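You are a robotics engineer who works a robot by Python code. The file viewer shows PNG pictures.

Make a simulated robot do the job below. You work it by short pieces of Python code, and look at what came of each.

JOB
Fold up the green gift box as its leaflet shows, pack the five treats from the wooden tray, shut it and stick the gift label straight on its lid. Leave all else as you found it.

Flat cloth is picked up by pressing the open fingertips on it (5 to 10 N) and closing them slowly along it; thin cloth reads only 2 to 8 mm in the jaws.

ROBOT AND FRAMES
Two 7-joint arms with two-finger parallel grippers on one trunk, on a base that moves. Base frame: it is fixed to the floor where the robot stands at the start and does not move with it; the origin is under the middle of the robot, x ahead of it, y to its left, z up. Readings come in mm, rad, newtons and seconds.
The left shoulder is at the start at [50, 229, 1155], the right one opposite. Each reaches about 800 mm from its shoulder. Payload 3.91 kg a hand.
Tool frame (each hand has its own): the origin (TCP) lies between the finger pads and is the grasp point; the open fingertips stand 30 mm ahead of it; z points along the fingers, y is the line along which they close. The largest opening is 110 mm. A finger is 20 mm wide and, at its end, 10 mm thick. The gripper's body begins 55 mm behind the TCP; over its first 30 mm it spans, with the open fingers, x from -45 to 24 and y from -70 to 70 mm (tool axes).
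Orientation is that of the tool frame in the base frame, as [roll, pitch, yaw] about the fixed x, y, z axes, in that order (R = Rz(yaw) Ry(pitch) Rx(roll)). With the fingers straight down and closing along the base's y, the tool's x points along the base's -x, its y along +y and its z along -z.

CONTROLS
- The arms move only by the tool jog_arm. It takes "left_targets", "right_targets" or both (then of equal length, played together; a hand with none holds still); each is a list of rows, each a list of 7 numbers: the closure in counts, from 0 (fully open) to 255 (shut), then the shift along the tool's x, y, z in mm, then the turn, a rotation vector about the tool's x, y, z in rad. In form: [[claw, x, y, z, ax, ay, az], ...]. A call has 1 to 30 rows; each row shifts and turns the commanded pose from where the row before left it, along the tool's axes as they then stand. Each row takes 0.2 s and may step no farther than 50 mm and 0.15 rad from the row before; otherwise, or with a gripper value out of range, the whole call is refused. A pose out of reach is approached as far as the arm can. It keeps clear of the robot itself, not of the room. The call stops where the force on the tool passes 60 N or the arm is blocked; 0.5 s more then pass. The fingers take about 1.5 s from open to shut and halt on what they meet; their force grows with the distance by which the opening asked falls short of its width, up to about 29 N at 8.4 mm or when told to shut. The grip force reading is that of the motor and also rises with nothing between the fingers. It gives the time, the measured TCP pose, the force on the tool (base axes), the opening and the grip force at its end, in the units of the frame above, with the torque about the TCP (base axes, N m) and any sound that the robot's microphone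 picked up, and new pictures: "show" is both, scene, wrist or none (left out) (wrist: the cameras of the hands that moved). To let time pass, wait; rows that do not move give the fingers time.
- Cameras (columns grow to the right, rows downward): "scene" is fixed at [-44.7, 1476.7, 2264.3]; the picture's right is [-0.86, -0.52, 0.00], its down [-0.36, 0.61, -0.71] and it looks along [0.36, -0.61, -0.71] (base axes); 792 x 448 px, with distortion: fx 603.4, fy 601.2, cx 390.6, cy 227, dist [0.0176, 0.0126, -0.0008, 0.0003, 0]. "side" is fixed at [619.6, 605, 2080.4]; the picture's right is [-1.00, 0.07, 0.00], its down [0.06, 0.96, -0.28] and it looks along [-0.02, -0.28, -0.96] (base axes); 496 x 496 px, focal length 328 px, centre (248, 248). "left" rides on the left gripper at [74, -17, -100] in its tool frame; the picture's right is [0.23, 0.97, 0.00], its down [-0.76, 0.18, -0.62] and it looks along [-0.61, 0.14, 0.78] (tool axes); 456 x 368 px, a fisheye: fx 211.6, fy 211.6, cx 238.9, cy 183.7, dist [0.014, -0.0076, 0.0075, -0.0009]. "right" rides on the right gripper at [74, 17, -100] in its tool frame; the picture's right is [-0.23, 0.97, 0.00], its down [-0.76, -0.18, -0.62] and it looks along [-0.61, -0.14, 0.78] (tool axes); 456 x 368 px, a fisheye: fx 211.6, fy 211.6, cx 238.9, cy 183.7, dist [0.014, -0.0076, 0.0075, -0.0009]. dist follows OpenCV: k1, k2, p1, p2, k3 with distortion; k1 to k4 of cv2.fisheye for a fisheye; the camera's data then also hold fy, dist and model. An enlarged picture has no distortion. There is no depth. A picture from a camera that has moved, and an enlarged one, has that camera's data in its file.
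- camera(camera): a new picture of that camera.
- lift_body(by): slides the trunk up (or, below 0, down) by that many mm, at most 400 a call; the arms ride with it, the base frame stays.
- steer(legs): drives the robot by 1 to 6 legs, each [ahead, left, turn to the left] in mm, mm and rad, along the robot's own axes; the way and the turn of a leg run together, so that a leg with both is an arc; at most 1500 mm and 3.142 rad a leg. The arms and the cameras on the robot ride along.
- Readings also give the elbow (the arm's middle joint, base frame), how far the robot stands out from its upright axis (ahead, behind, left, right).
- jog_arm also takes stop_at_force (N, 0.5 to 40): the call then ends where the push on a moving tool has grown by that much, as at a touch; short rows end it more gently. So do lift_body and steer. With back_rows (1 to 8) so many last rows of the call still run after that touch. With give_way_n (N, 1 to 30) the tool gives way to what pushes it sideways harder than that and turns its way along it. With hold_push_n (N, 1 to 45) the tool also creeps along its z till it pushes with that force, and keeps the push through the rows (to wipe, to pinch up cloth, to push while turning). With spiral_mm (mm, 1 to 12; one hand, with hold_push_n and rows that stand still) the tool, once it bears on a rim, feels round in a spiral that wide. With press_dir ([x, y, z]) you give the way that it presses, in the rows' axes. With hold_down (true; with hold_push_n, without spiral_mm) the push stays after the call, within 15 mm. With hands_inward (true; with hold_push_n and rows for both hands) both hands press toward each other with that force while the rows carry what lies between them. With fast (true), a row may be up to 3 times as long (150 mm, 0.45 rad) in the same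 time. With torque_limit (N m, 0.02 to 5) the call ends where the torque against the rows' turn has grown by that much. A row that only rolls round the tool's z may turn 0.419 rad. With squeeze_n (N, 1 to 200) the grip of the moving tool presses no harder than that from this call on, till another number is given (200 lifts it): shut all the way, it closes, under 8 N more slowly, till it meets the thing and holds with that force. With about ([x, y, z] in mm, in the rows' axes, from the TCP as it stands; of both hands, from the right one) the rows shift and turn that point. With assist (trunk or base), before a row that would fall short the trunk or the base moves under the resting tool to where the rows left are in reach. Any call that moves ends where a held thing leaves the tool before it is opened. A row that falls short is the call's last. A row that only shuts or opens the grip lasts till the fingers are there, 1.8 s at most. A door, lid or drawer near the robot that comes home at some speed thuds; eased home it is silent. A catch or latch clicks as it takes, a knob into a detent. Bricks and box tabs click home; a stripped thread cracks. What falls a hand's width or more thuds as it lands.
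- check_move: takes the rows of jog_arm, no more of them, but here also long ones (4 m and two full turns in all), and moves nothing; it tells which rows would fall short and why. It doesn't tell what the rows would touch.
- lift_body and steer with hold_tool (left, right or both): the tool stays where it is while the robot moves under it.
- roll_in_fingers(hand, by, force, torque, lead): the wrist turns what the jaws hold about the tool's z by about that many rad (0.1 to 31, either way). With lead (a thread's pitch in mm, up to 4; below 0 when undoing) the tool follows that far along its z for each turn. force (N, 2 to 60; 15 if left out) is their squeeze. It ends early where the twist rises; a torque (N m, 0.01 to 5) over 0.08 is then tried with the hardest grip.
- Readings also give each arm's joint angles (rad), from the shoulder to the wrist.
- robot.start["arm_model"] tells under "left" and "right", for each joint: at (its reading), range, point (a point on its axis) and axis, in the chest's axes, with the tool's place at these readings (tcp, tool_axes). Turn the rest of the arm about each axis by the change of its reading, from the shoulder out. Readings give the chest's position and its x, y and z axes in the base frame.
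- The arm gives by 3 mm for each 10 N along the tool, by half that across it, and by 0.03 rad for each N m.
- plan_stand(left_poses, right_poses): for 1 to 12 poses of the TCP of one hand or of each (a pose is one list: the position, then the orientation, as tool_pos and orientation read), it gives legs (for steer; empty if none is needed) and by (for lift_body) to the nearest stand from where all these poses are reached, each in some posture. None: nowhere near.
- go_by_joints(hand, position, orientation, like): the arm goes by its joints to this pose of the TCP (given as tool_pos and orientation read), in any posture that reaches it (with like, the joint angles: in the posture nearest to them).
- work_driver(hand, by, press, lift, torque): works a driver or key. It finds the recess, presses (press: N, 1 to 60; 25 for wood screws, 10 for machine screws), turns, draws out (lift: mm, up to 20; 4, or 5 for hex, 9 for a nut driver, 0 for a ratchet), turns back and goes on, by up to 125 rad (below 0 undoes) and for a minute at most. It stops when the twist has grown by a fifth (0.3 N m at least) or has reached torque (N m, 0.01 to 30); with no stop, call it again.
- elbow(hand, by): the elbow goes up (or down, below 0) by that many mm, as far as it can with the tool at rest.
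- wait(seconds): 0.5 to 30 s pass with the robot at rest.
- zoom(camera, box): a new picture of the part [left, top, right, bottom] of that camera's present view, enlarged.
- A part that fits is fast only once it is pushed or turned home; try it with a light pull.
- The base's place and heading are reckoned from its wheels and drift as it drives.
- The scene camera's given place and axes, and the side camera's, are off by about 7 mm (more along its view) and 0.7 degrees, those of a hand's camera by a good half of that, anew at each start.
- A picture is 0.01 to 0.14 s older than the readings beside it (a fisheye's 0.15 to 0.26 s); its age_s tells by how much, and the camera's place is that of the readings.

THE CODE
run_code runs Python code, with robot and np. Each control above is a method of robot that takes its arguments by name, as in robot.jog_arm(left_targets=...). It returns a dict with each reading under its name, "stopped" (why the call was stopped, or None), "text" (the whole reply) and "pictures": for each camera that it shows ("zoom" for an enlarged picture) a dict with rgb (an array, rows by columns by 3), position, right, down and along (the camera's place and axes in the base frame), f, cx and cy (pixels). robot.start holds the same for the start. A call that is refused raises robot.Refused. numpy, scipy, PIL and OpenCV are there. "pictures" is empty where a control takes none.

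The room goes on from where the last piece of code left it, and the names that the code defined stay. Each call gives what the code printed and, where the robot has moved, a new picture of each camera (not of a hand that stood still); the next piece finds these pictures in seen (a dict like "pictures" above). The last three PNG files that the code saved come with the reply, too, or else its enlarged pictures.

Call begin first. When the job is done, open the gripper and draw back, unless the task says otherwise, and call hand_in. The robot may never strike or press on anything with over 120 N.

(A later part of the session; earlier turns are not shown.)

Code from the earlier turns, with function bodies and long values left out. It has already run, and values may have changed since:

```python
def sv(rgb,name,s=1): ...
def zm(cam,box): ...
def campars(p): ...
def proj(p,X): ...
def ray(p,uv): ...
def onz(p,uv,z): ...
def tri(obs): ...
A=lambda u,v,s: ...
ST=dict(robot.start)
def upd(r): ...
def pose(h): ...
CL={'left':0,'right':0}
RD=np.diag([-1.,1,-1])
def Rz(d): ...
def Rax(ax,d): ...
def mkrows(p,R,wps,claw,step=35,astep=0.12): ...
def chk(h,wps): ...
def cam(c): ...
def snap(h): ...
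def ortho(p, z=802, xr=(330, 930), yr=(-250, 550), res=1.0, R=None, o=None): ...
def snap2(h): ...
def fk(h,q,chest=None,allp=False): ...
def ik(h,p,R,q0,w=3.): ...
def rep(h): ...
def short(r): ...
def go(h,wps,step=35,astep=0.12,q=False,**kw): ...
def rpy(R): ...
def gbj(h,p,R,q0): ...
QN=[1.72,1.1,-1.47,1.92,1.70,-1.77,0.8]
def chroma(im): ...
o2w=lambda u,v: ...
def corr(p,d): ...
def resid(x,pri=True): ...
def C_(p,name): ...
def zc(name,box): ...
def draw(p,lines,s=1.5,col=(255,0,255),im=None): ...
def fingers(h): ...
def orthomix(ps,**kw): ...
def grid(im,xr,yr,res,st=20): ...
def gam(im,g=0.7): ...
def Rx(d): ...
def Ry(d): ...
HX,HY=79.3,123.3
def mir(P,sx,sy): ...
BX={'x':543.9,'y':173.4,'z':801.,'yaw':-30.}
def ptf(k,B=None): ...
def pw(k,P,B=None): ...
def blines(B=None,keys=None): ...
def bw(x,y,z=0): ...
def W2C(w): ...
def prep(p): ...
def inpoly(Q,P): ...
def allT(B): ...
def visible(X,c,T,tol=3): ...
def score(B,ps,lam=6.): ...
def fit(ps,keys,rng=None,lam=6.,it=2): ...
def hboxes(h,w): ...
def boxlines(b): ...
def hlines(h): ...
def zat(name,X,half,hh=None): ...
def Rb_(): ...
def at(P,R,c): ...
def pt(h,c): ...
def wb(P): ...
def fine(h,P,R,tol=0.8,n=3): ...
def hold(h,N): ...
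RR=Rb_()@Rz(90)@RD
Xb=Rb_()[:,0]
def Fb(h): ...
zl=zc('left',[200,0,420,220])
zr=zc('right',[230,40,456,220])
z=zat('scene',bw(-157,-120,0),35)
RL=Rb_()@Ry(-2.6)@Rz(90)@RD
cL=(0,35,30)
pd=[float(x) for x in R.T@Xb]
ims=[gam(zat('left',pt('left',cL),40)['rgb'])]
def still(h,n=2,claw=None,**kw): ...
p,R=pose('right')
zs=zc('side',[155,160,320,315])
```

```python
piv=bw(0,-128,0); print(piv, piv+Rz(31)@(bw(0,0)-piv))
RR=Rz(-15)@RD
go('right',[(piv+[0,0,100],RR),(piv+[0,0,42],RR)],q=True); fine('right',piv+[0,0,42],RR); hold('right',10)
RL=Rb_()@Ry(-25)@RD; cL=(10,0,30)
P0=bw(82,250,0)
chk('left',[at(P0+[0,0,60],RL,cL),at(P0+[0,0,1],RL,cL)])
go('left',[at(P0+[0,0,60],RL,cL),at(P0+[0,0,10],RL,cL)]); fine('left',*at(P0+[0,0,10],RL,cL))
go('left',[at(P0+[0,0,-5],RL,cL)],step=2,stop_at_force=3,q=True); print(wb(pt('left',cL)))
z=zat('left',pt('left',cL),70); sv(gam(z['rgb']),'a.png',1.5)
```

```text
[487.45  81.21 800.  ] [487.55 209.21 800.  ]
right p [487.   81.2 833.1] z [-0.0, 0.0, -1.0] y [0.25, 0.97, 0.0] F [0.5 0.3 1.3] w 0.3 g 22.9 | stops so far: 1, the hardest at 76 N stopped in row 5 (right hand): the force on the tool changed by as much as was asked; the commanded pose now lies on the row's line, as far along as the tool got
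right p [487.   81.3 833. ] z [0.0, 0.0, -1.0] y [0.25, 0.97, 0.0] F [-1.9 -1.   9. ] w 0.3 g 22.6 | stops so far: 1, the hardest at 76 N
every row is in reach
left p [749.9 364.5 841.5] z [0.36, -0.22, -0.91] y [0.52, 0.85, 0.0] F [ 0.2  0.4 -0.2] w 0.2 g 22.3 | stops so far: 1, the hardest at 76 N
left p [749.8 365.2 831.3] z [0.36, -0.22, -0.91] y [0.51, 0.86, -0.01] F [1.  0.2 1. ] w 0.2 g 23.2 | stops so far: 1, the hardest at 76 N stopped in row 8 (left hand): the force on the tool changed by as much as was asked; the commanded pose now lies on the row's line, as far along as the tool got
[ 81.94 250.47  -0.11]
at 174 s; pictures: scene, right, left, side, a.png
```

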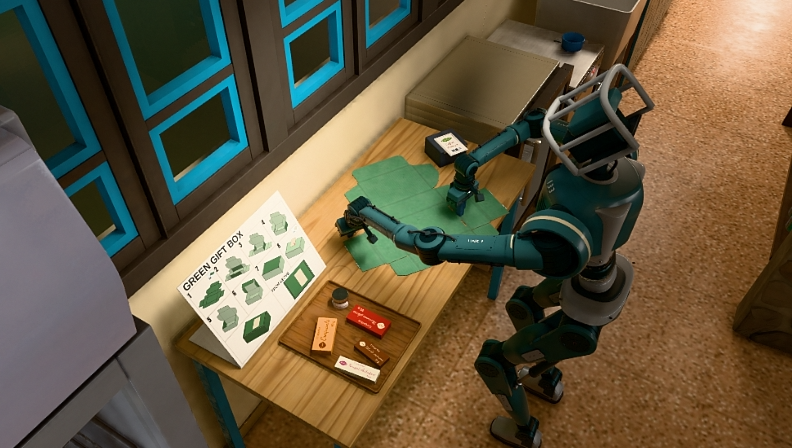

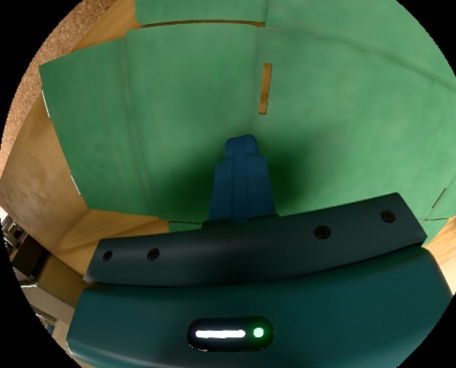

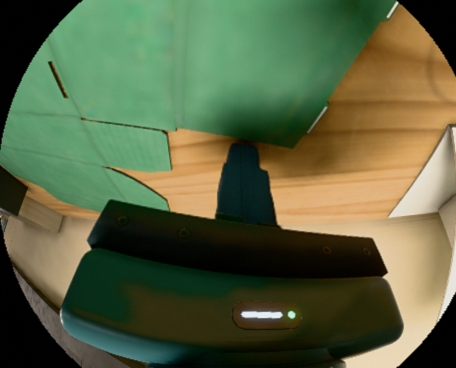

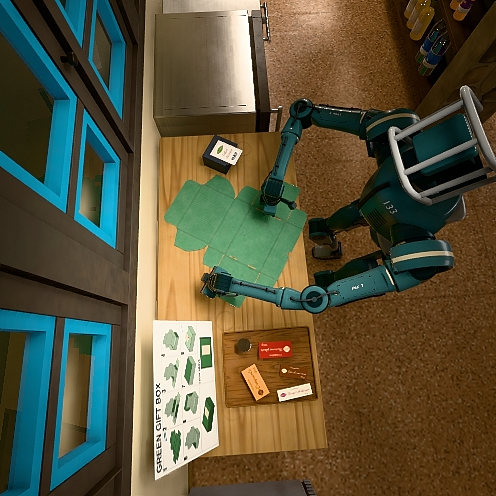

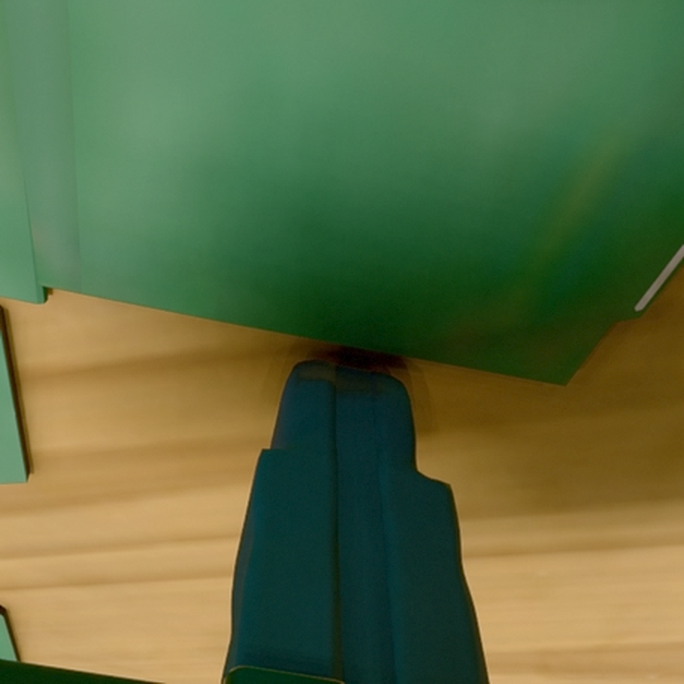

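```python
def rep(h):
    p,R=pose(h)
    ex=[l for l in ST['text'].split('\n') if not any(l.startswith(s) for s in('t:','left_','right_','left joints','right joints','trunk travel','robot x','stands out','chest ','stops so far: 1,'))]
    t=' '.join(ex).replace("the force on the tool changed by as much as was asked; the commanded pose now lies on the row's line, as far along as the tool got",'touch')
    print(h,'p',np.round(p,1),'z',np.round(R[:,2],2).tolist(),'y',np.round(R[:,1],2).tolist(),'F',np.array(ST[h+'_contact_force']),'w',round(ST[h+'_width'],1),'g',round(ST[h+'_grasp_force'],1),'|',t[:400])
Pst=bw(74.5,250,0); R0=RL.copy(); y0=BX['yaw']; c0=bw(0,0)
def sweep(a0,a1):
    go('left',[at(piv+Rz(a)@(Pst-piv)+[0,0,-0.3],Rz(a)@R0,cL) for a in np.linspace(a0,a1,int(abs(a1-a0))+1)],step=8)
    c=piv+Rz(a1)@(c0-piv); BX.update(x=c[0],y=c[1],yaw=y0+a1)
sweep(0,12)
zs=zc('side',[155,160,320,315]); fit([zs],['x','y','yaw']); sv(draw(zs,blines(),1.5),'a.png')
```

```text
left p [675.9 416.3 831.8] z [0.4, -0.13, -0.91] y [0.33, 0.95, 0.01] F [ 1.3 -0.5  1.7] w 0.2 g 23.0 | 
{'x': 528.9, 'y': 204.0, 'yaw': -19.1}
at 177 s; pictures: scene, left, side, a.png
```

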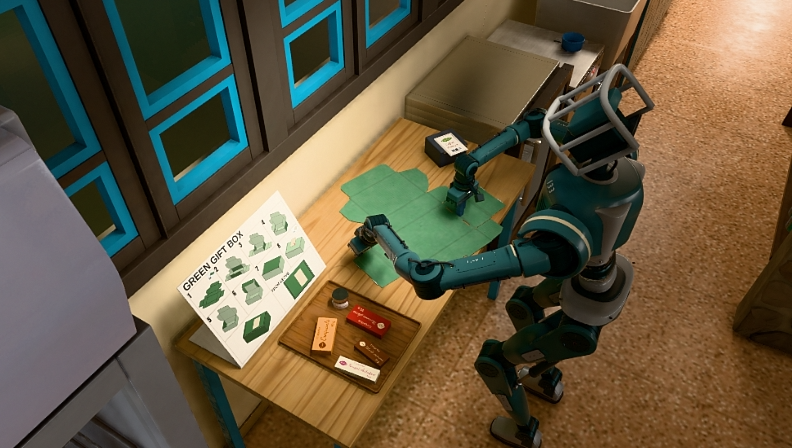

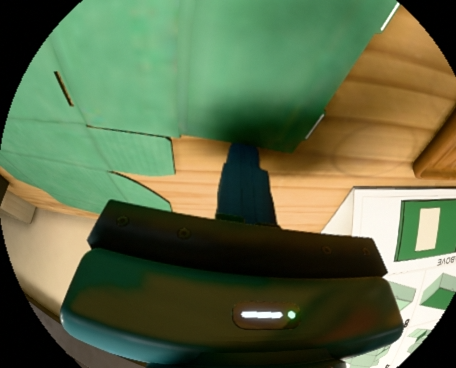

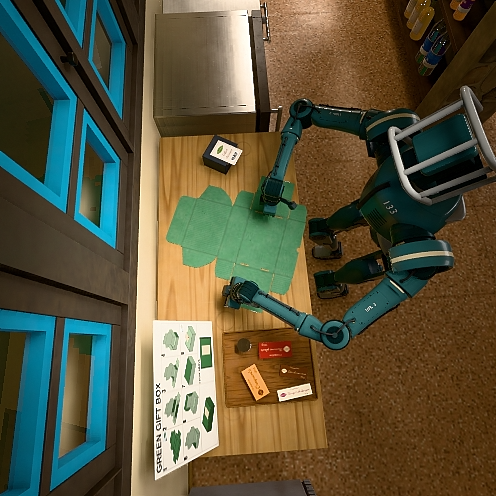

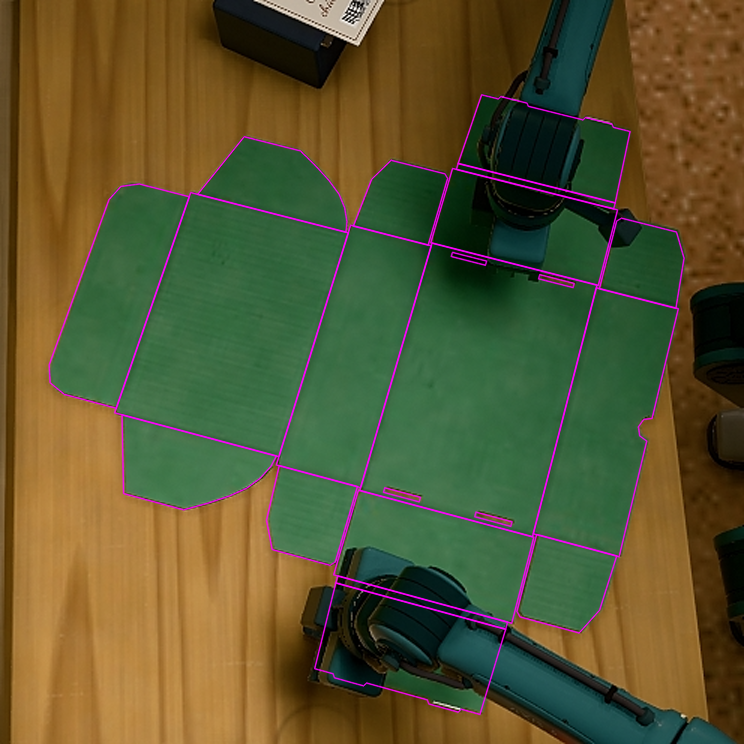

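```python
sweep(12,31)
p,R=pose('left'); go('left',[(p+[6,0,10],R),(p+[0,20,120],R)],q=True)
zs=zc('side',[155,160,320,320]); fit([zs],['x','y','yaw']); sv(draw(zs,blines(),1.5),'a.png')
```

```text
left p [561.2 459.  830.1] z [0.42, -0.0, -0.91] y [0.0, 1.0, -0.0] F [ 3.1 -0.1  3.2] w 0.2 g 23.1 | 
{'x': 486.1, 'y': 209.1, 'yaw': -0.3}
at 182 s; pictures: scene, left, side, a.png
```

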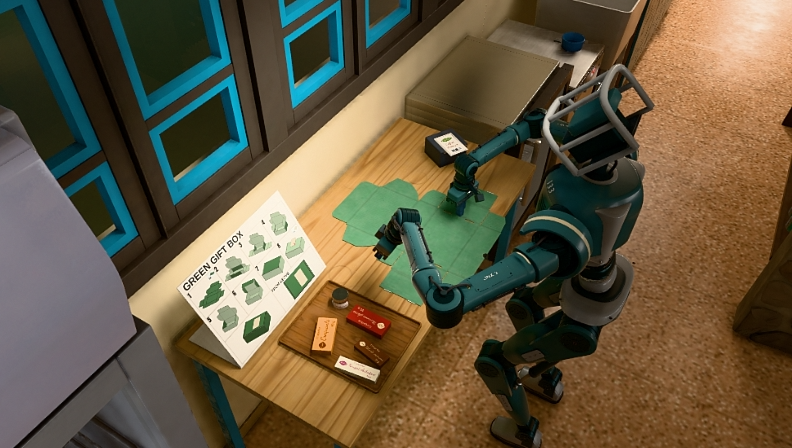

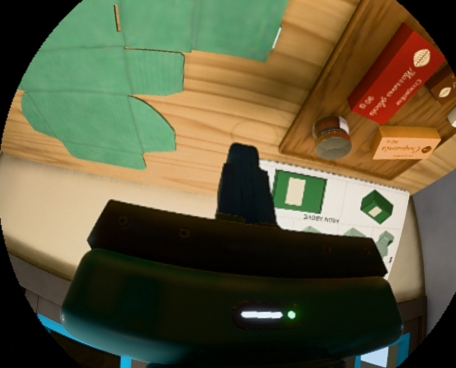

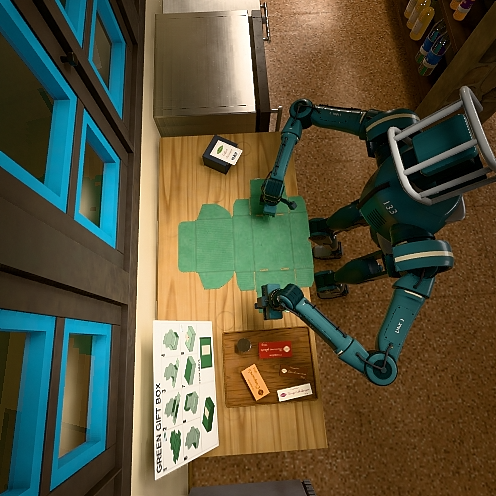

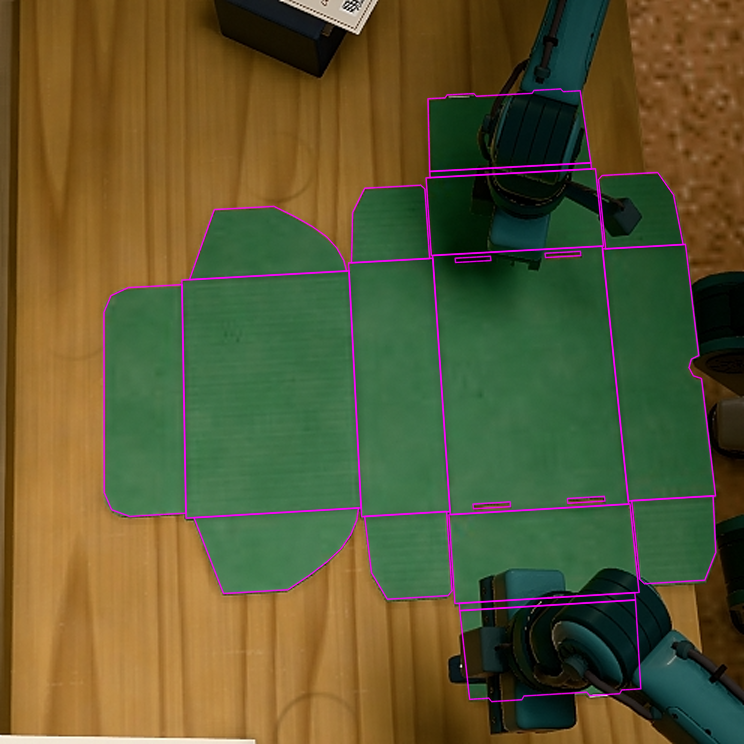

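```python
p,R=pose('right'); RR=Rb_()@Rz(90)@RD
go('right',[(p+[0,0,30],R,W2C(70)),(bw(30,-35,60),RR),(bw(30,-35,43),RR)],q=True); fine('right',bw(30,-35,43),RR); hold('right',26)
cL=(-10,0,30)
def arcF(r,a,y=85): a=np.radians(a); return bw(-HX-r*np.cos(a),y,1.5+r*np.sin(a))
for al in(25,30,35):
    RL=Rb_()@Ry(-al)@RD
    chk('left',[at(bw(-175,150,70),RL,cL),at(bw(-172,85,-20),RL,cL),at(arcF(68,-17),RL,cL),at(arcF(66,30),RL,cL),at(arcF(64,90),RL,cL),at(arcF(64,135),RL,cL)])
```

```text
right p [515.2 174.8 833. ] z [0.0, -0.0, -1.0] y [-1.0, 0.01, -0.0] F [0.3 0.5 1.2] w 70.2 g 0.1 | stopped in row 5 (right hand): touch
right p [515.4 174.8 832.7] z [0.0, -0.0, -1.0] y [-1.0, 0.01, -0.0] F [-4.2 -2.8 26.2] w 70.5 g 1.2 | 
left hand would fall short: row 1, 2, 3, 4 (row 1: joint 4 at its end (1 is at the shoulder); short by 128.0 mm and 0.0 rad; another posture of the arm reaches the last pose; with assist the robot looks for a place from which the rows are in reach)
left hand would fall short: row 1, 2, 3, 4, 5 (row 1: joint 4 at its end (1 is at the shoulder); short by 136.0 mm and 0.035 rad; another posture of the arm reaches the last pose; with assist the robot looks for a place from which the rows are in reach)
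left hand would fall short: row 1, 2, 3, 4, 5 (row 1: joint 4 at its end (1 is at the shoulder); short by 145.0 mm and 0.087 rad; another posture of the arm reaches the last pose; with assist the robot looks for a place from which the rows are in reach)
at 192 s; pictures: scene, right, side
```

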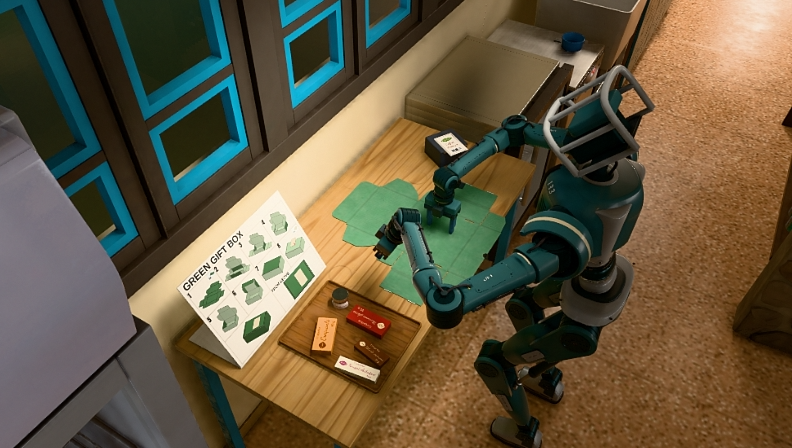

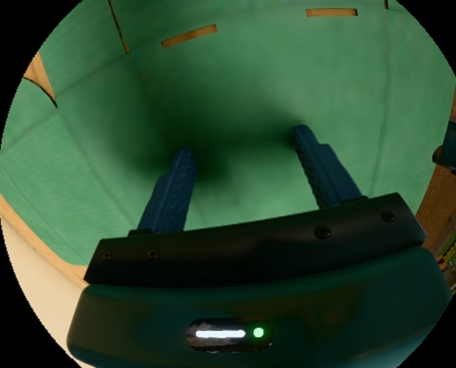

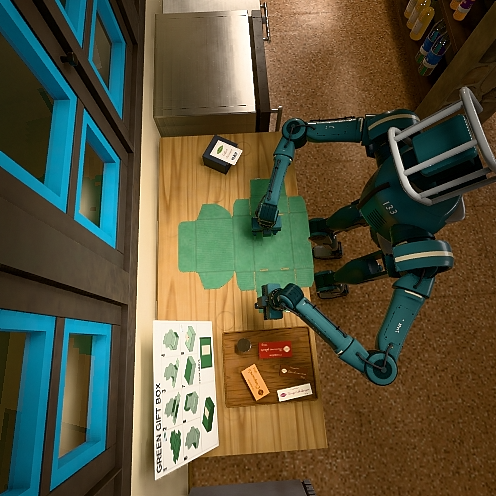

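```python
for q4 in(0.04,0.5,2.0,2.3,2.51):
    q=np.array(QN); q[3]=q4; P=fk('left',q,allp=True)[2]; print(q4,np.linalg.norm(P[5]-P[1]))
p,R=pose('right'); go('right',[(p+[0,0,20],R)],q=True)
r=upd(robot.lift_body(by=115)); rep('right'); rep('left'); print(ST['chest position'],ST['trunk travel left (down, up)'])
for al in(20,25,30,35):
    RL=Rb_()@Ry(-al)@RD
    chk('left',[at(bw(-150,150,50),RL,cL),at(bw(-172,100,10),RL,cL),at(bw(-172,85,-20),RL,cL),at(arcF(68,-17),RL,cL),at(arcF(66,30),RL,cL),at(arcF(64,90),RL,cL),at(arcF(64,135),RL,cL)])
```

```text
0.04 610.6753882699002
0.5 600.9393482544307
2.0 363.35422966816554
2.3 285.8488659904212
2.51 227.6865468701782
right p [515.4 174.2 954.6] z [0.0, -0.0, -1.0] y [-1.0, 0.01, -0.0] F [ 0.5 -0.1  0.5] w 70.1 g 0.0 | 
left p [ 562.2  480.8 1065.6] z [0.42, -0.0, -0.91] y [0.01, 1.0, -0.0] F [ 1.  -0.1  0.2] w 0.2 g 22.8 | 
[58.7, 193.3, 1272.5] [-492.0, 11.0]
left hand would fall short: row 2, 3 (row 2: the arm would meet the robot's body; short by 11.0 mm and 0.0 rad; another posture of the arm reaches the last pose; with assist the robot looks for a place from which the rows are in reach)
left hand would fall short: row 2, 3 (row 2: the arm would meet the robot's body; short by 38.0 mm and 0.0 rad; another posture of the arm reaches the last pose; with assist the robot looks for a place from which the rows are in reach)
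left hand would fall short: row 2, 3 (row 2: the arm would meet the robot's body; short by 60.0 mm and 0.0 rad; another posture of the arm reaches the last pose; with assist the robot looks for a place from which the rows are in reach)
left hand would fall short: row 1, 2, 3 (row 1: the arm would meet the robot's body; short by 4.0 mm and 0.0 rad; another posture of the arm reaches the last pose; with assist the robot looks for a place from which the rows are in reach)
at 195 s; pictures: scene, right, left, side
```

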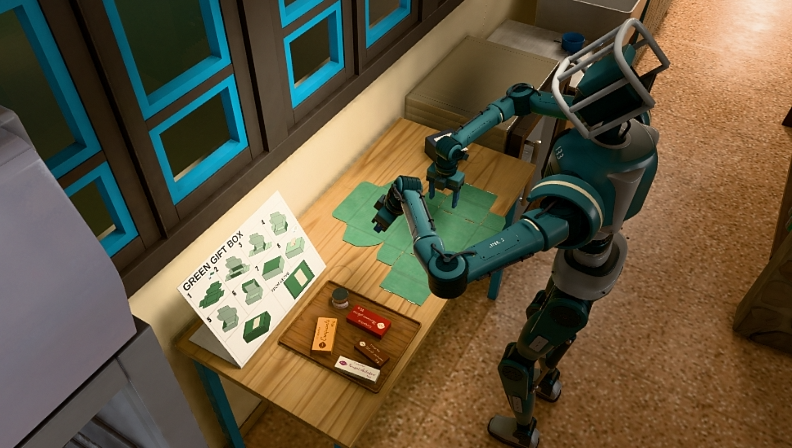

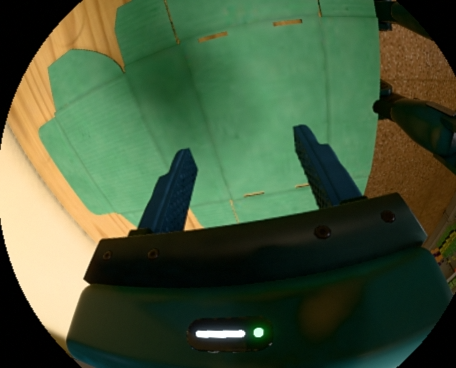

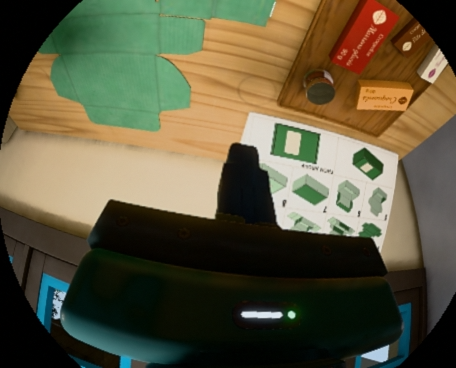

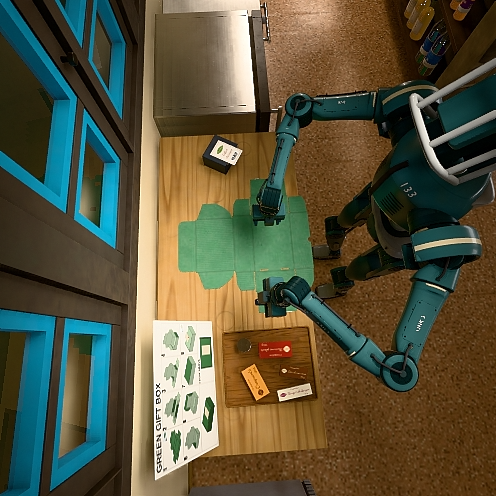

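```python
LF=zc('left',[240,105,400,245]); sv(np.rot90(LF['rgb'],2).copy(),'a.png',2)
LF2=zc('left',[262,112,332,182]); sv(np.rot90(LF2['rgb'],2).copy(),'b.png',1.5)
cL=(0,-55,30)
for al,lean in((25,0),(30,0),(30,15),(35,15)):
    RL=Rb_()@Ry(-al)@Rx(-lean)@Rz(-90)@RD
    print(RL[:,2],RL[:,1])
    chk('left',[at(bw(-150,150,90),RL,cL),at(bw(-165,100,10),RL,cL),at(bw(-165,90,-20),RL,cL),at(arcF(70,-17,90),RL,cL),at(arcF(66,30),RL,cL),at(arcF(64,90),RL,cL)])
```

```text
[ 0.42 -0.   -0.91] [ 0.91 -0.    0.42]
every row is in reach
[ 0.5  -0.   -0.87] [ 0.87 -0.    0.5 ]
every row is in reach
[ 0.48 -0.26 -0.84] [ 0.87 -0.    0.5 ]
every row is in reach
[ 0.55 -0.26 -0.79] [ 0.82 -0.    0.57]
every row is in reach
at 195 s; pictures: scene, side, a.png, b.png
```

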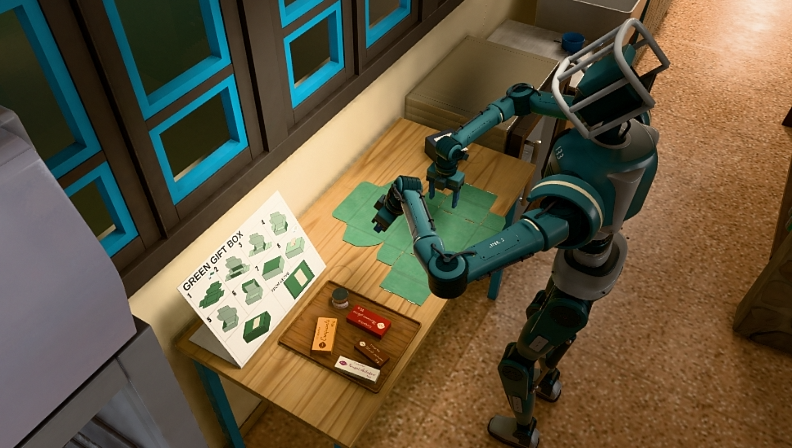

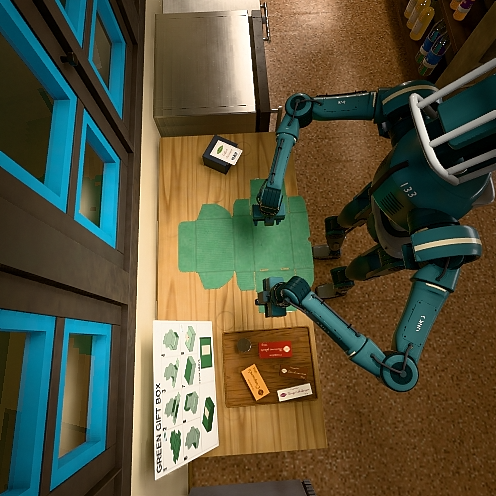

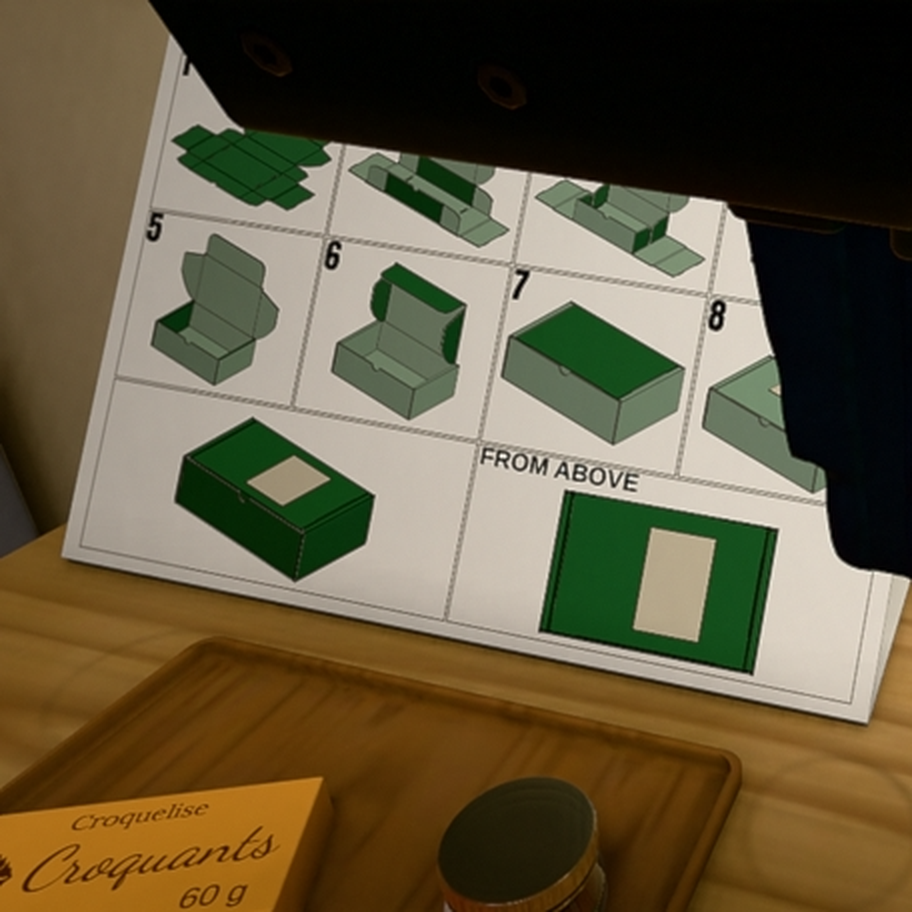

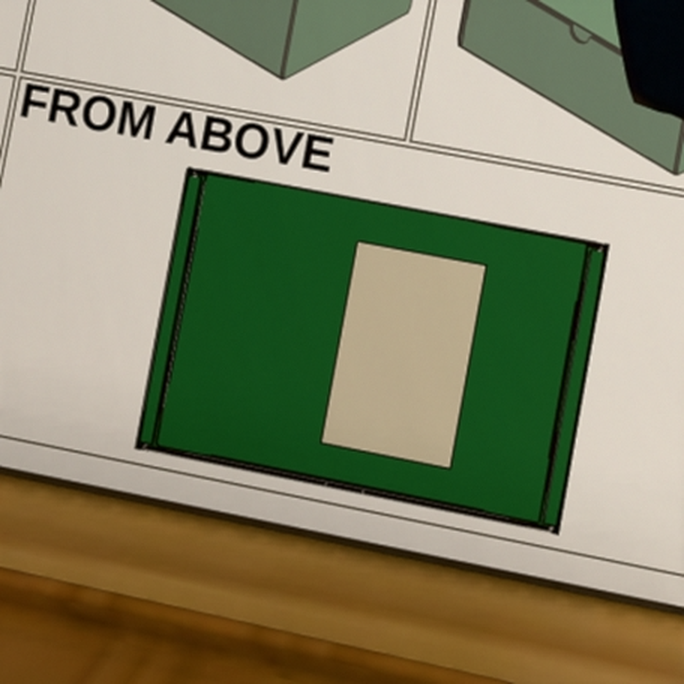

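```python
go('right',[(bw(30,-35,43),RR)],q=True); fine('right',bw(30,-35,43),RR); hold('right',26)
RL=Rb_()@Ry(-30)@Rz(-90)@RD
def tipF(th,y=85,s=18.,al=30.):
    a=np.radians(th); b=np.radians(al)
    if th<=90-al: return bw(-HX-78*np.cos(a)+s*np.sin(b)-1.3*np.sin(a),y,1.3+78*np.sin(a)-s*np.cos(b)-1.3*np.cos(a))
    return bw(-HX-(78-s)*np.cos(a)-1.3*np.sin(a),y,1.3+(78-s)*np.sin(a)-1.3*np.cos(a))
go('left',[at(bw(-140,180,130),RL,cL)+(0,),at(bw(-166,85,30),RL,cL)]); fine('left',*at(bw(-166,85,30),RL,cL))
go('left',[at(bw(-166,85,-16),RL,cL),at(bw(-153,85,-17),RL,cL)],step=8,stop_at_force=6); print(wb(pt('left',cL)))
def meas(h,c):
    r=upd(robot.wait(seconds=0.7)); return wb(pt(h,c)),Fb(h)
for ths in ([0,5,10],[15,20],[25,30],[35,40,45],[50,55,60]):
    r=go('left',[at(tipF(t),RL,cL) for t in ths],step=10,q=True,stop_at_force=15)
    P,F=meas('left',cL); a=np.radians(ths[-1]); print(ths[-1],P,F,'tang',round(-(F[0]*np.sin(a)+F[2]*np.cos(a)),2),Fb('right'))
    if short(r): break
```

```text
right p [515.6 174.1 833.8] z [0.0, -0.01, -1.0] y [-1.0, 0.01, -0.0] F [0.3 0.1 0.4] w 70.1 g 0.1 | stopped in row 4 (right hand): touch
right p [515.6 174.1 833.5] z [-0.0, -0.0, -1.0] y [-1.0, 0.01, 0.0] F [-4.  -2.9 26. ] w 70.1 g 0.0 | 
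left p [394.  393.3 988.4] z [0.49, 0.0, -0.87] y [0.86, 0.11, 0.49] F [ 0.2 -0.3 -0.3] w 109.8 g 0.1 | left hand out of reach, approached as far as the arm can: row 14 (row 14: joint 4 at its end (1 is at the shoulder); short by 16.0 mm and 0.105 rad)
left p [367.3 296.9 835.5] z [0.5, -0.0, -0.86] y [0.86, -0.0, 0.5] F [-1.3  0.  -0.4] w 109.8 g 0.1 | 
[-151.67   86.97  -18.11]
10 [-148.76   85.08   -1.11] [-2.6   0.79 -1.7 ] tang 2.13 [-3.19 -2.42 25.1 ]
20 [-144.05   85.36   11.08] [-3.31  1.88 -2.2 ] tang 3.2 [-2.49 -2.71 25.8 ]
30 [-140.98   86.1    22.59] [-4.22  2.88 -2.3 ] tang 4.1 [-2.1  -0.51 25.9 ]
45 [-125.58   85.27   41.09] [-4.51  1.78 -0.1 ] tang 3.26 [-1.09 -1.21 25.9 ]
60 [-111.19   83.44   52.29] [-3.4   0.38 -1.1 ] tang 3.5 [-1.89 -1.61 27.  ]
at 219 s; pictures: scene, right, left, side
```

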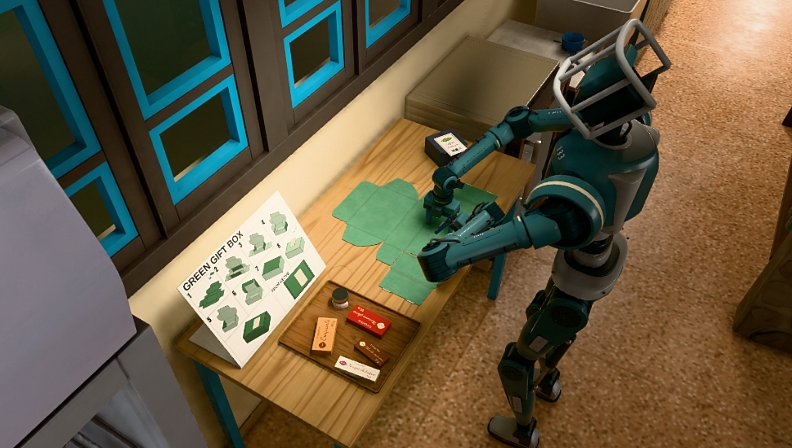

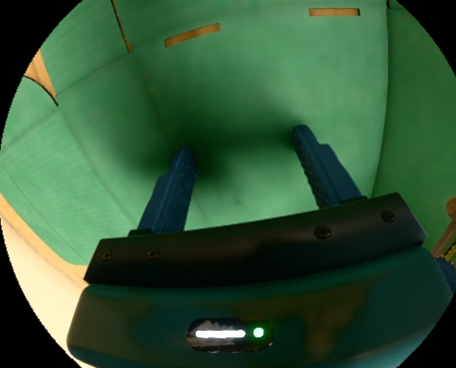

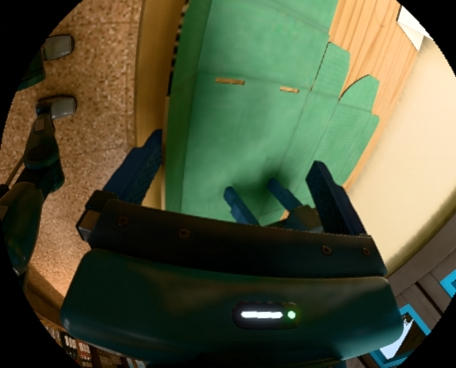

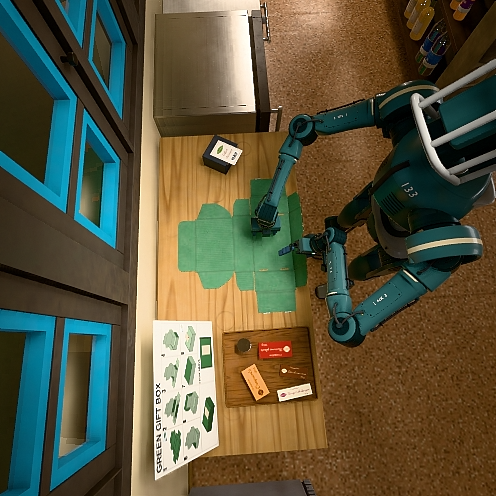

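```python
for ths in ([65,70,75],[80,85,90],[95,100,105]):
    r=go('left',[at(tipF(t),RL,cL) for t in ths],step=10,q=True,stop_at_force=15)
    P,F=meas('left',cL); a=np.radians(ths[-1]); print(ths[-1],P,F,'tang',round(-(F[0]*np.sin(a)+F[2]*np.cos(a)),2),Fb('right'))
    if short(r): break
def lookF():
    zl=zc('left',[130,0,350,210]); zs=zc('side',[225,175,320,315]); return zl,zs
zl,zs=lookF(); fit([zl,zs],['F'],{'F':(60,130,2)}); a1=draw(zl,blines(),1.5)
go('left',[at(tipF(t),RL,cL) for t in (95,85,75,65,58)],step=10)
robot.wait(seconds=1)
zl,zs=lookF(); fit([zl,zs],['F'],{'F':(50,110,2)}); a2=draw(zl,blines(),1.5)
robot.wait(seconds=10)
zl,zs=lookF(); fit([zl,zs],['F'],{'F':(50,110,2)}); sv(np.hstack([a1,a2]),'a.png'); sv(draw(zs,blines(),1.5),'b.png')
```

```text
75 [-96.29  83.18  59.19] [-3.69 -1.92 -0.2 ] tang 3.62 [-1.09 -2.01 26.2 ]
90 [-78.91  85.15  63.02] [-4.19 -2.72 -1.2 ] tang 4.19 [-1.79 -1.71 26.7 ]
105 [-64.97  86.06  59.35] [-3.8  -0.72  1.8 ] tang 4.13 [-1.09 -1.81 24.9 ]
{'F': 104.9}
left p [407.3 294.5 904.3] z [0.51, -0.01, -0.86] y [0.86, -0.01, 0.51] F [ 0.  -0.2  0. ] w 110.1 g 0.0 | 
{'F': 69.8}
{'F': 69.8}
at 238 s; pictures: scene, side, a.png, b.png
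```

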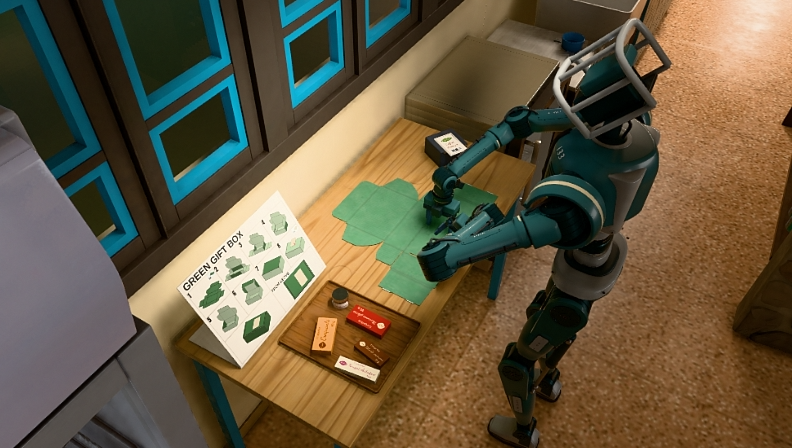

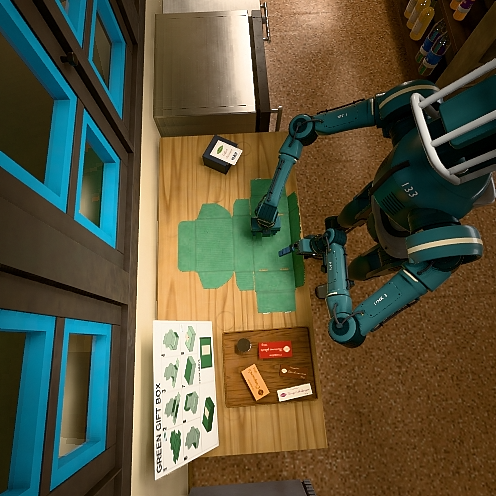

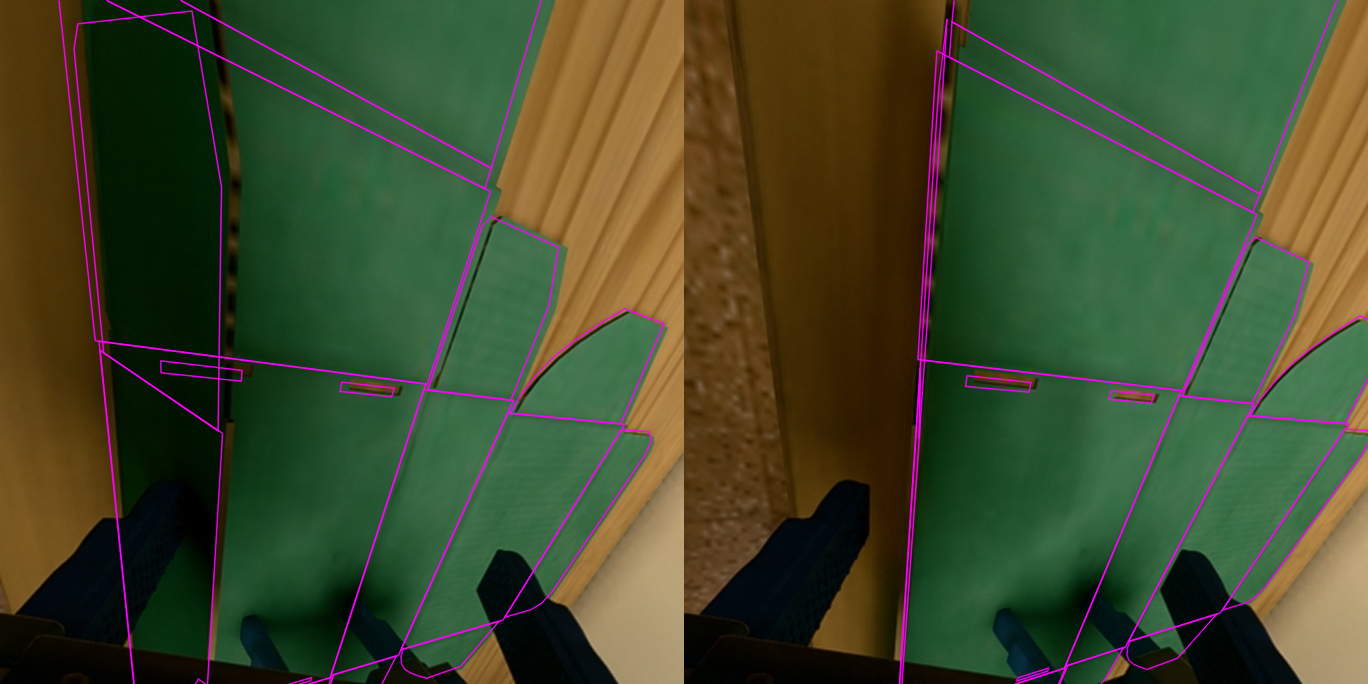

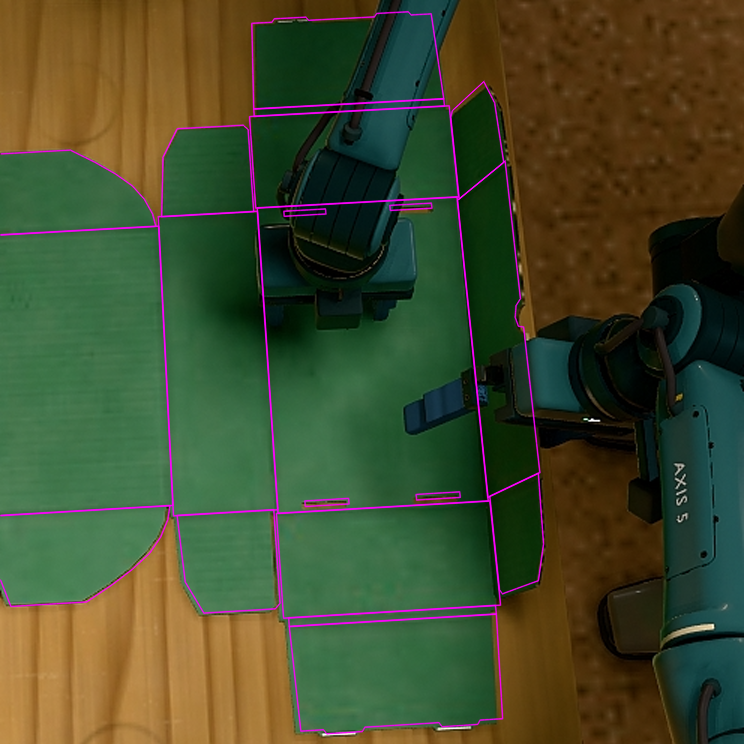

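```python
zs=zc('side',[160,165,320,320]); fit([zs],['x','y','yaw'])
go('left',[at(tipF(t),RL,cL) for t in (70,80,90,100,108,115,120,125)],step=10,stop_at_force=12)
P,F=meas('left',cL); print(P,F)
zl,zs=lookF(); fit([zl,zs],['F'],{'F':(100,140,2)}); a1=draw(zl,blines(),1.5)
go('left',[at(tipF(t),RL,cL) for t in (115,105,95,85,75)],step=10)
robot.wait(seconds=1)
zl,zs=lookF(); fit([zl,zs],['F'],{'F':(60,120,2)}); a2=draw(zl,blines(),1.5)
sv(np.hstack([a1,a2]),'a.png'); sv(draw(zs,blines(),1.5),'b.png')
```

```text
{'x': 486.8, 'y': 209.9, 'yaw': -0.9}
left p [473.  293.9 904.8] z [0.49, -0.01, -0.87] y [0.87, -0.0, 0.49] F [-2.5  0.   3.4] w 109.9 g 0.1 | 
[-47.83  83.13  51.38] [-2.38 -1.34  2.8 ]
{'F': 126.4}
left p [426.1 300.3 910.3] z [0.51, 0.0, -0.86] y [0.86, -0.01, 0.51] F [-0.1 -0.6 -0.6] w 109.9 g 0.1 | 
{'F': 84.2}
at 245 s; pictures: scene, left, side, a.png, b.png
```

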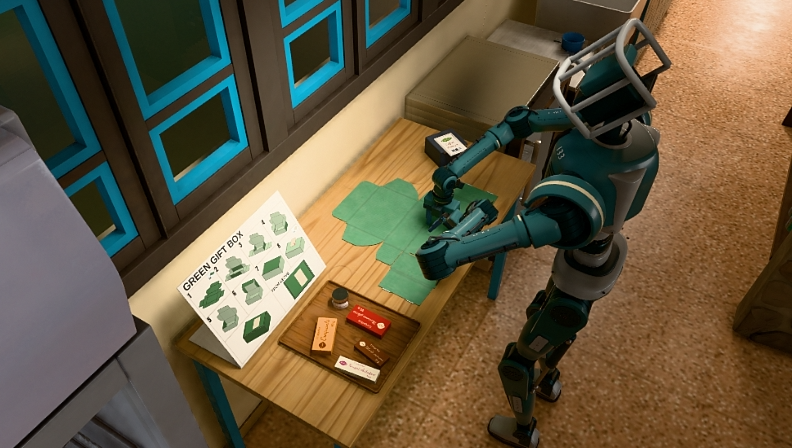

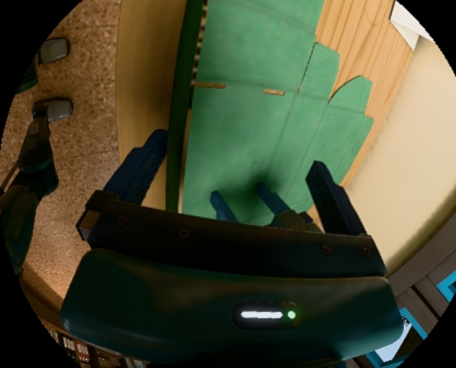

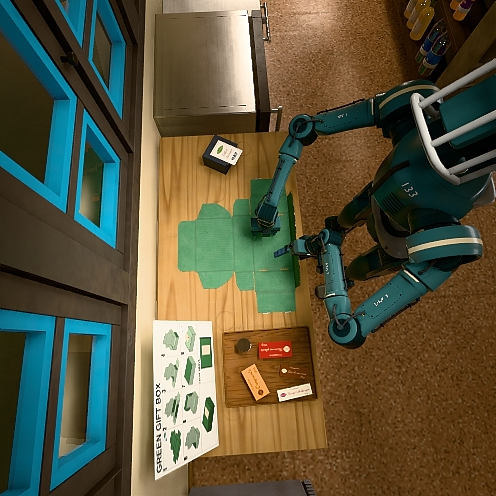

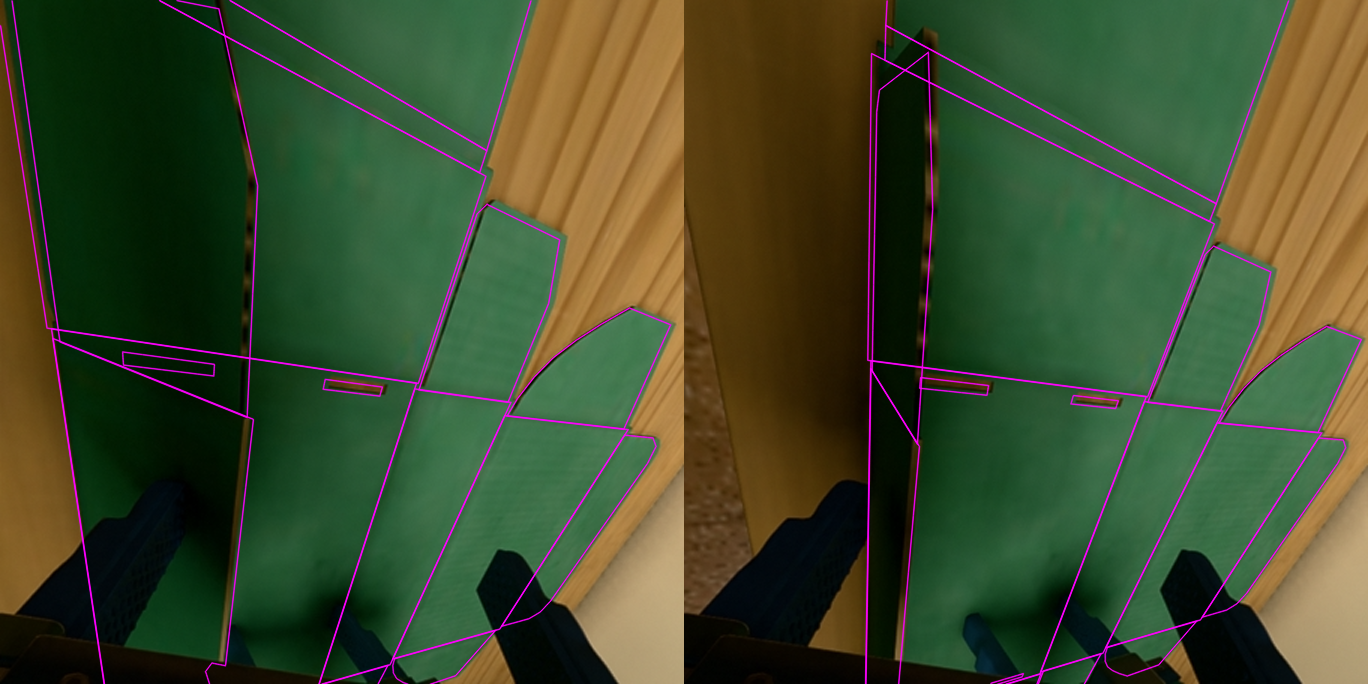

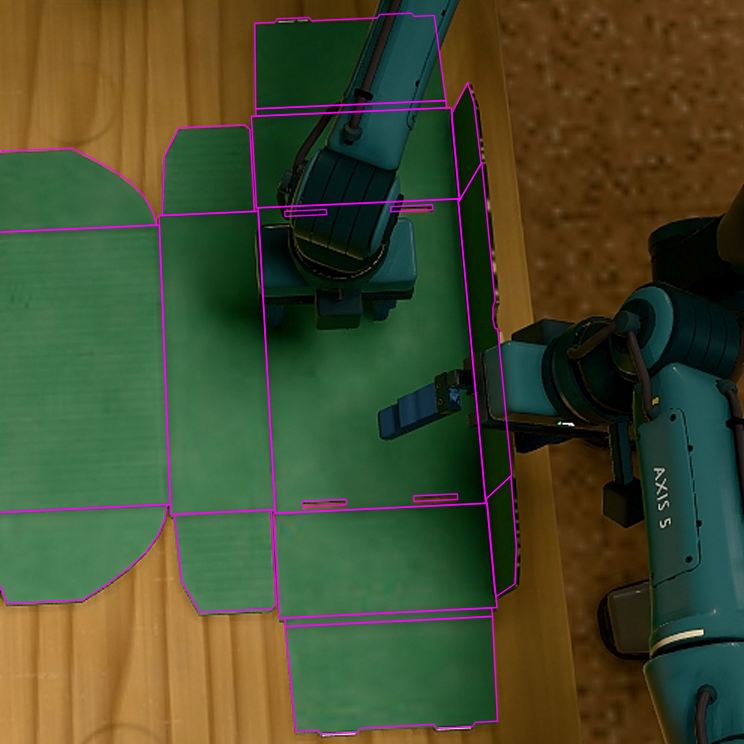

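```python
def pinchF(y,r=68.,al=None):
    a=np.radians(BX['F']); R=Rb_()@Ry(-(90-BX['F']))@Rz(-90)@RD
    return bw(-HX-r*np.cos(a),y,1.5+r*np.sin(a)),R
p,R=pose('left')
go('left',[(p+[-10,0,45],R)],q=True)
p,R=pose('right'); go('right',[(p+[0,0,110],R),(bw(120,-140,160),RR)],q=True)
P,RL=pinchF(45)
go('left',[(P-RL[:,2]*55,RL,W2C(30))]); fine('left',P-RL[:,2]*55,RL)
go('left',[(P,RL)],step=12,stop_at_force=5); fine('left',P,RL)
still('left',1,255,squeeze_n=15); still('left',3); rep('left')
p,R=pose('left')
go('left',[(p+[424-BX['x'],-5,0],Rz(-BX['yaw'])@R)],step=8)
BX.update(x=424,y=BX['y']-5,yaw=0)
zs=zc('side',[175,160,340,320]); fit([zs],['x','y','yaw']); sv(draw(zs,blines(),1.5),'a.png')
```

```text
left p [394.6 258.4 924.1] z [0.1, -0.0, -0.99] y [0.99, -0.02, 0.1] F [ 0.  -0.6 -0.3] w 30.4 g 0.2 | 
left p [400.3 257.7 870.6] z [0.1, 0.0, -1.0] y [0.99, -0.02, 0.1] F [-0.1  0.1  0.6] w 30.4 g 0.0 | 
left p [401.2 255.4 870.2] z [0.1, -0.01, -1.0] y [1.0, -0.01, 0.1] F [ 0.1 -0.5  0.4] w 2.5 g 14.9 | 
left p [336.8 250.5 871.4] z [0.1, -0.0, -0.99] y [0.99, 0.0, 0.1] F [ 0.7 -1.  -0.5] w 2.5 g 14.8 | 
{'x': 424.0, 'y': 206.3, 'yaw': 0.2}
at 262 s; pictures: scene, right, left, side, a.png
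```

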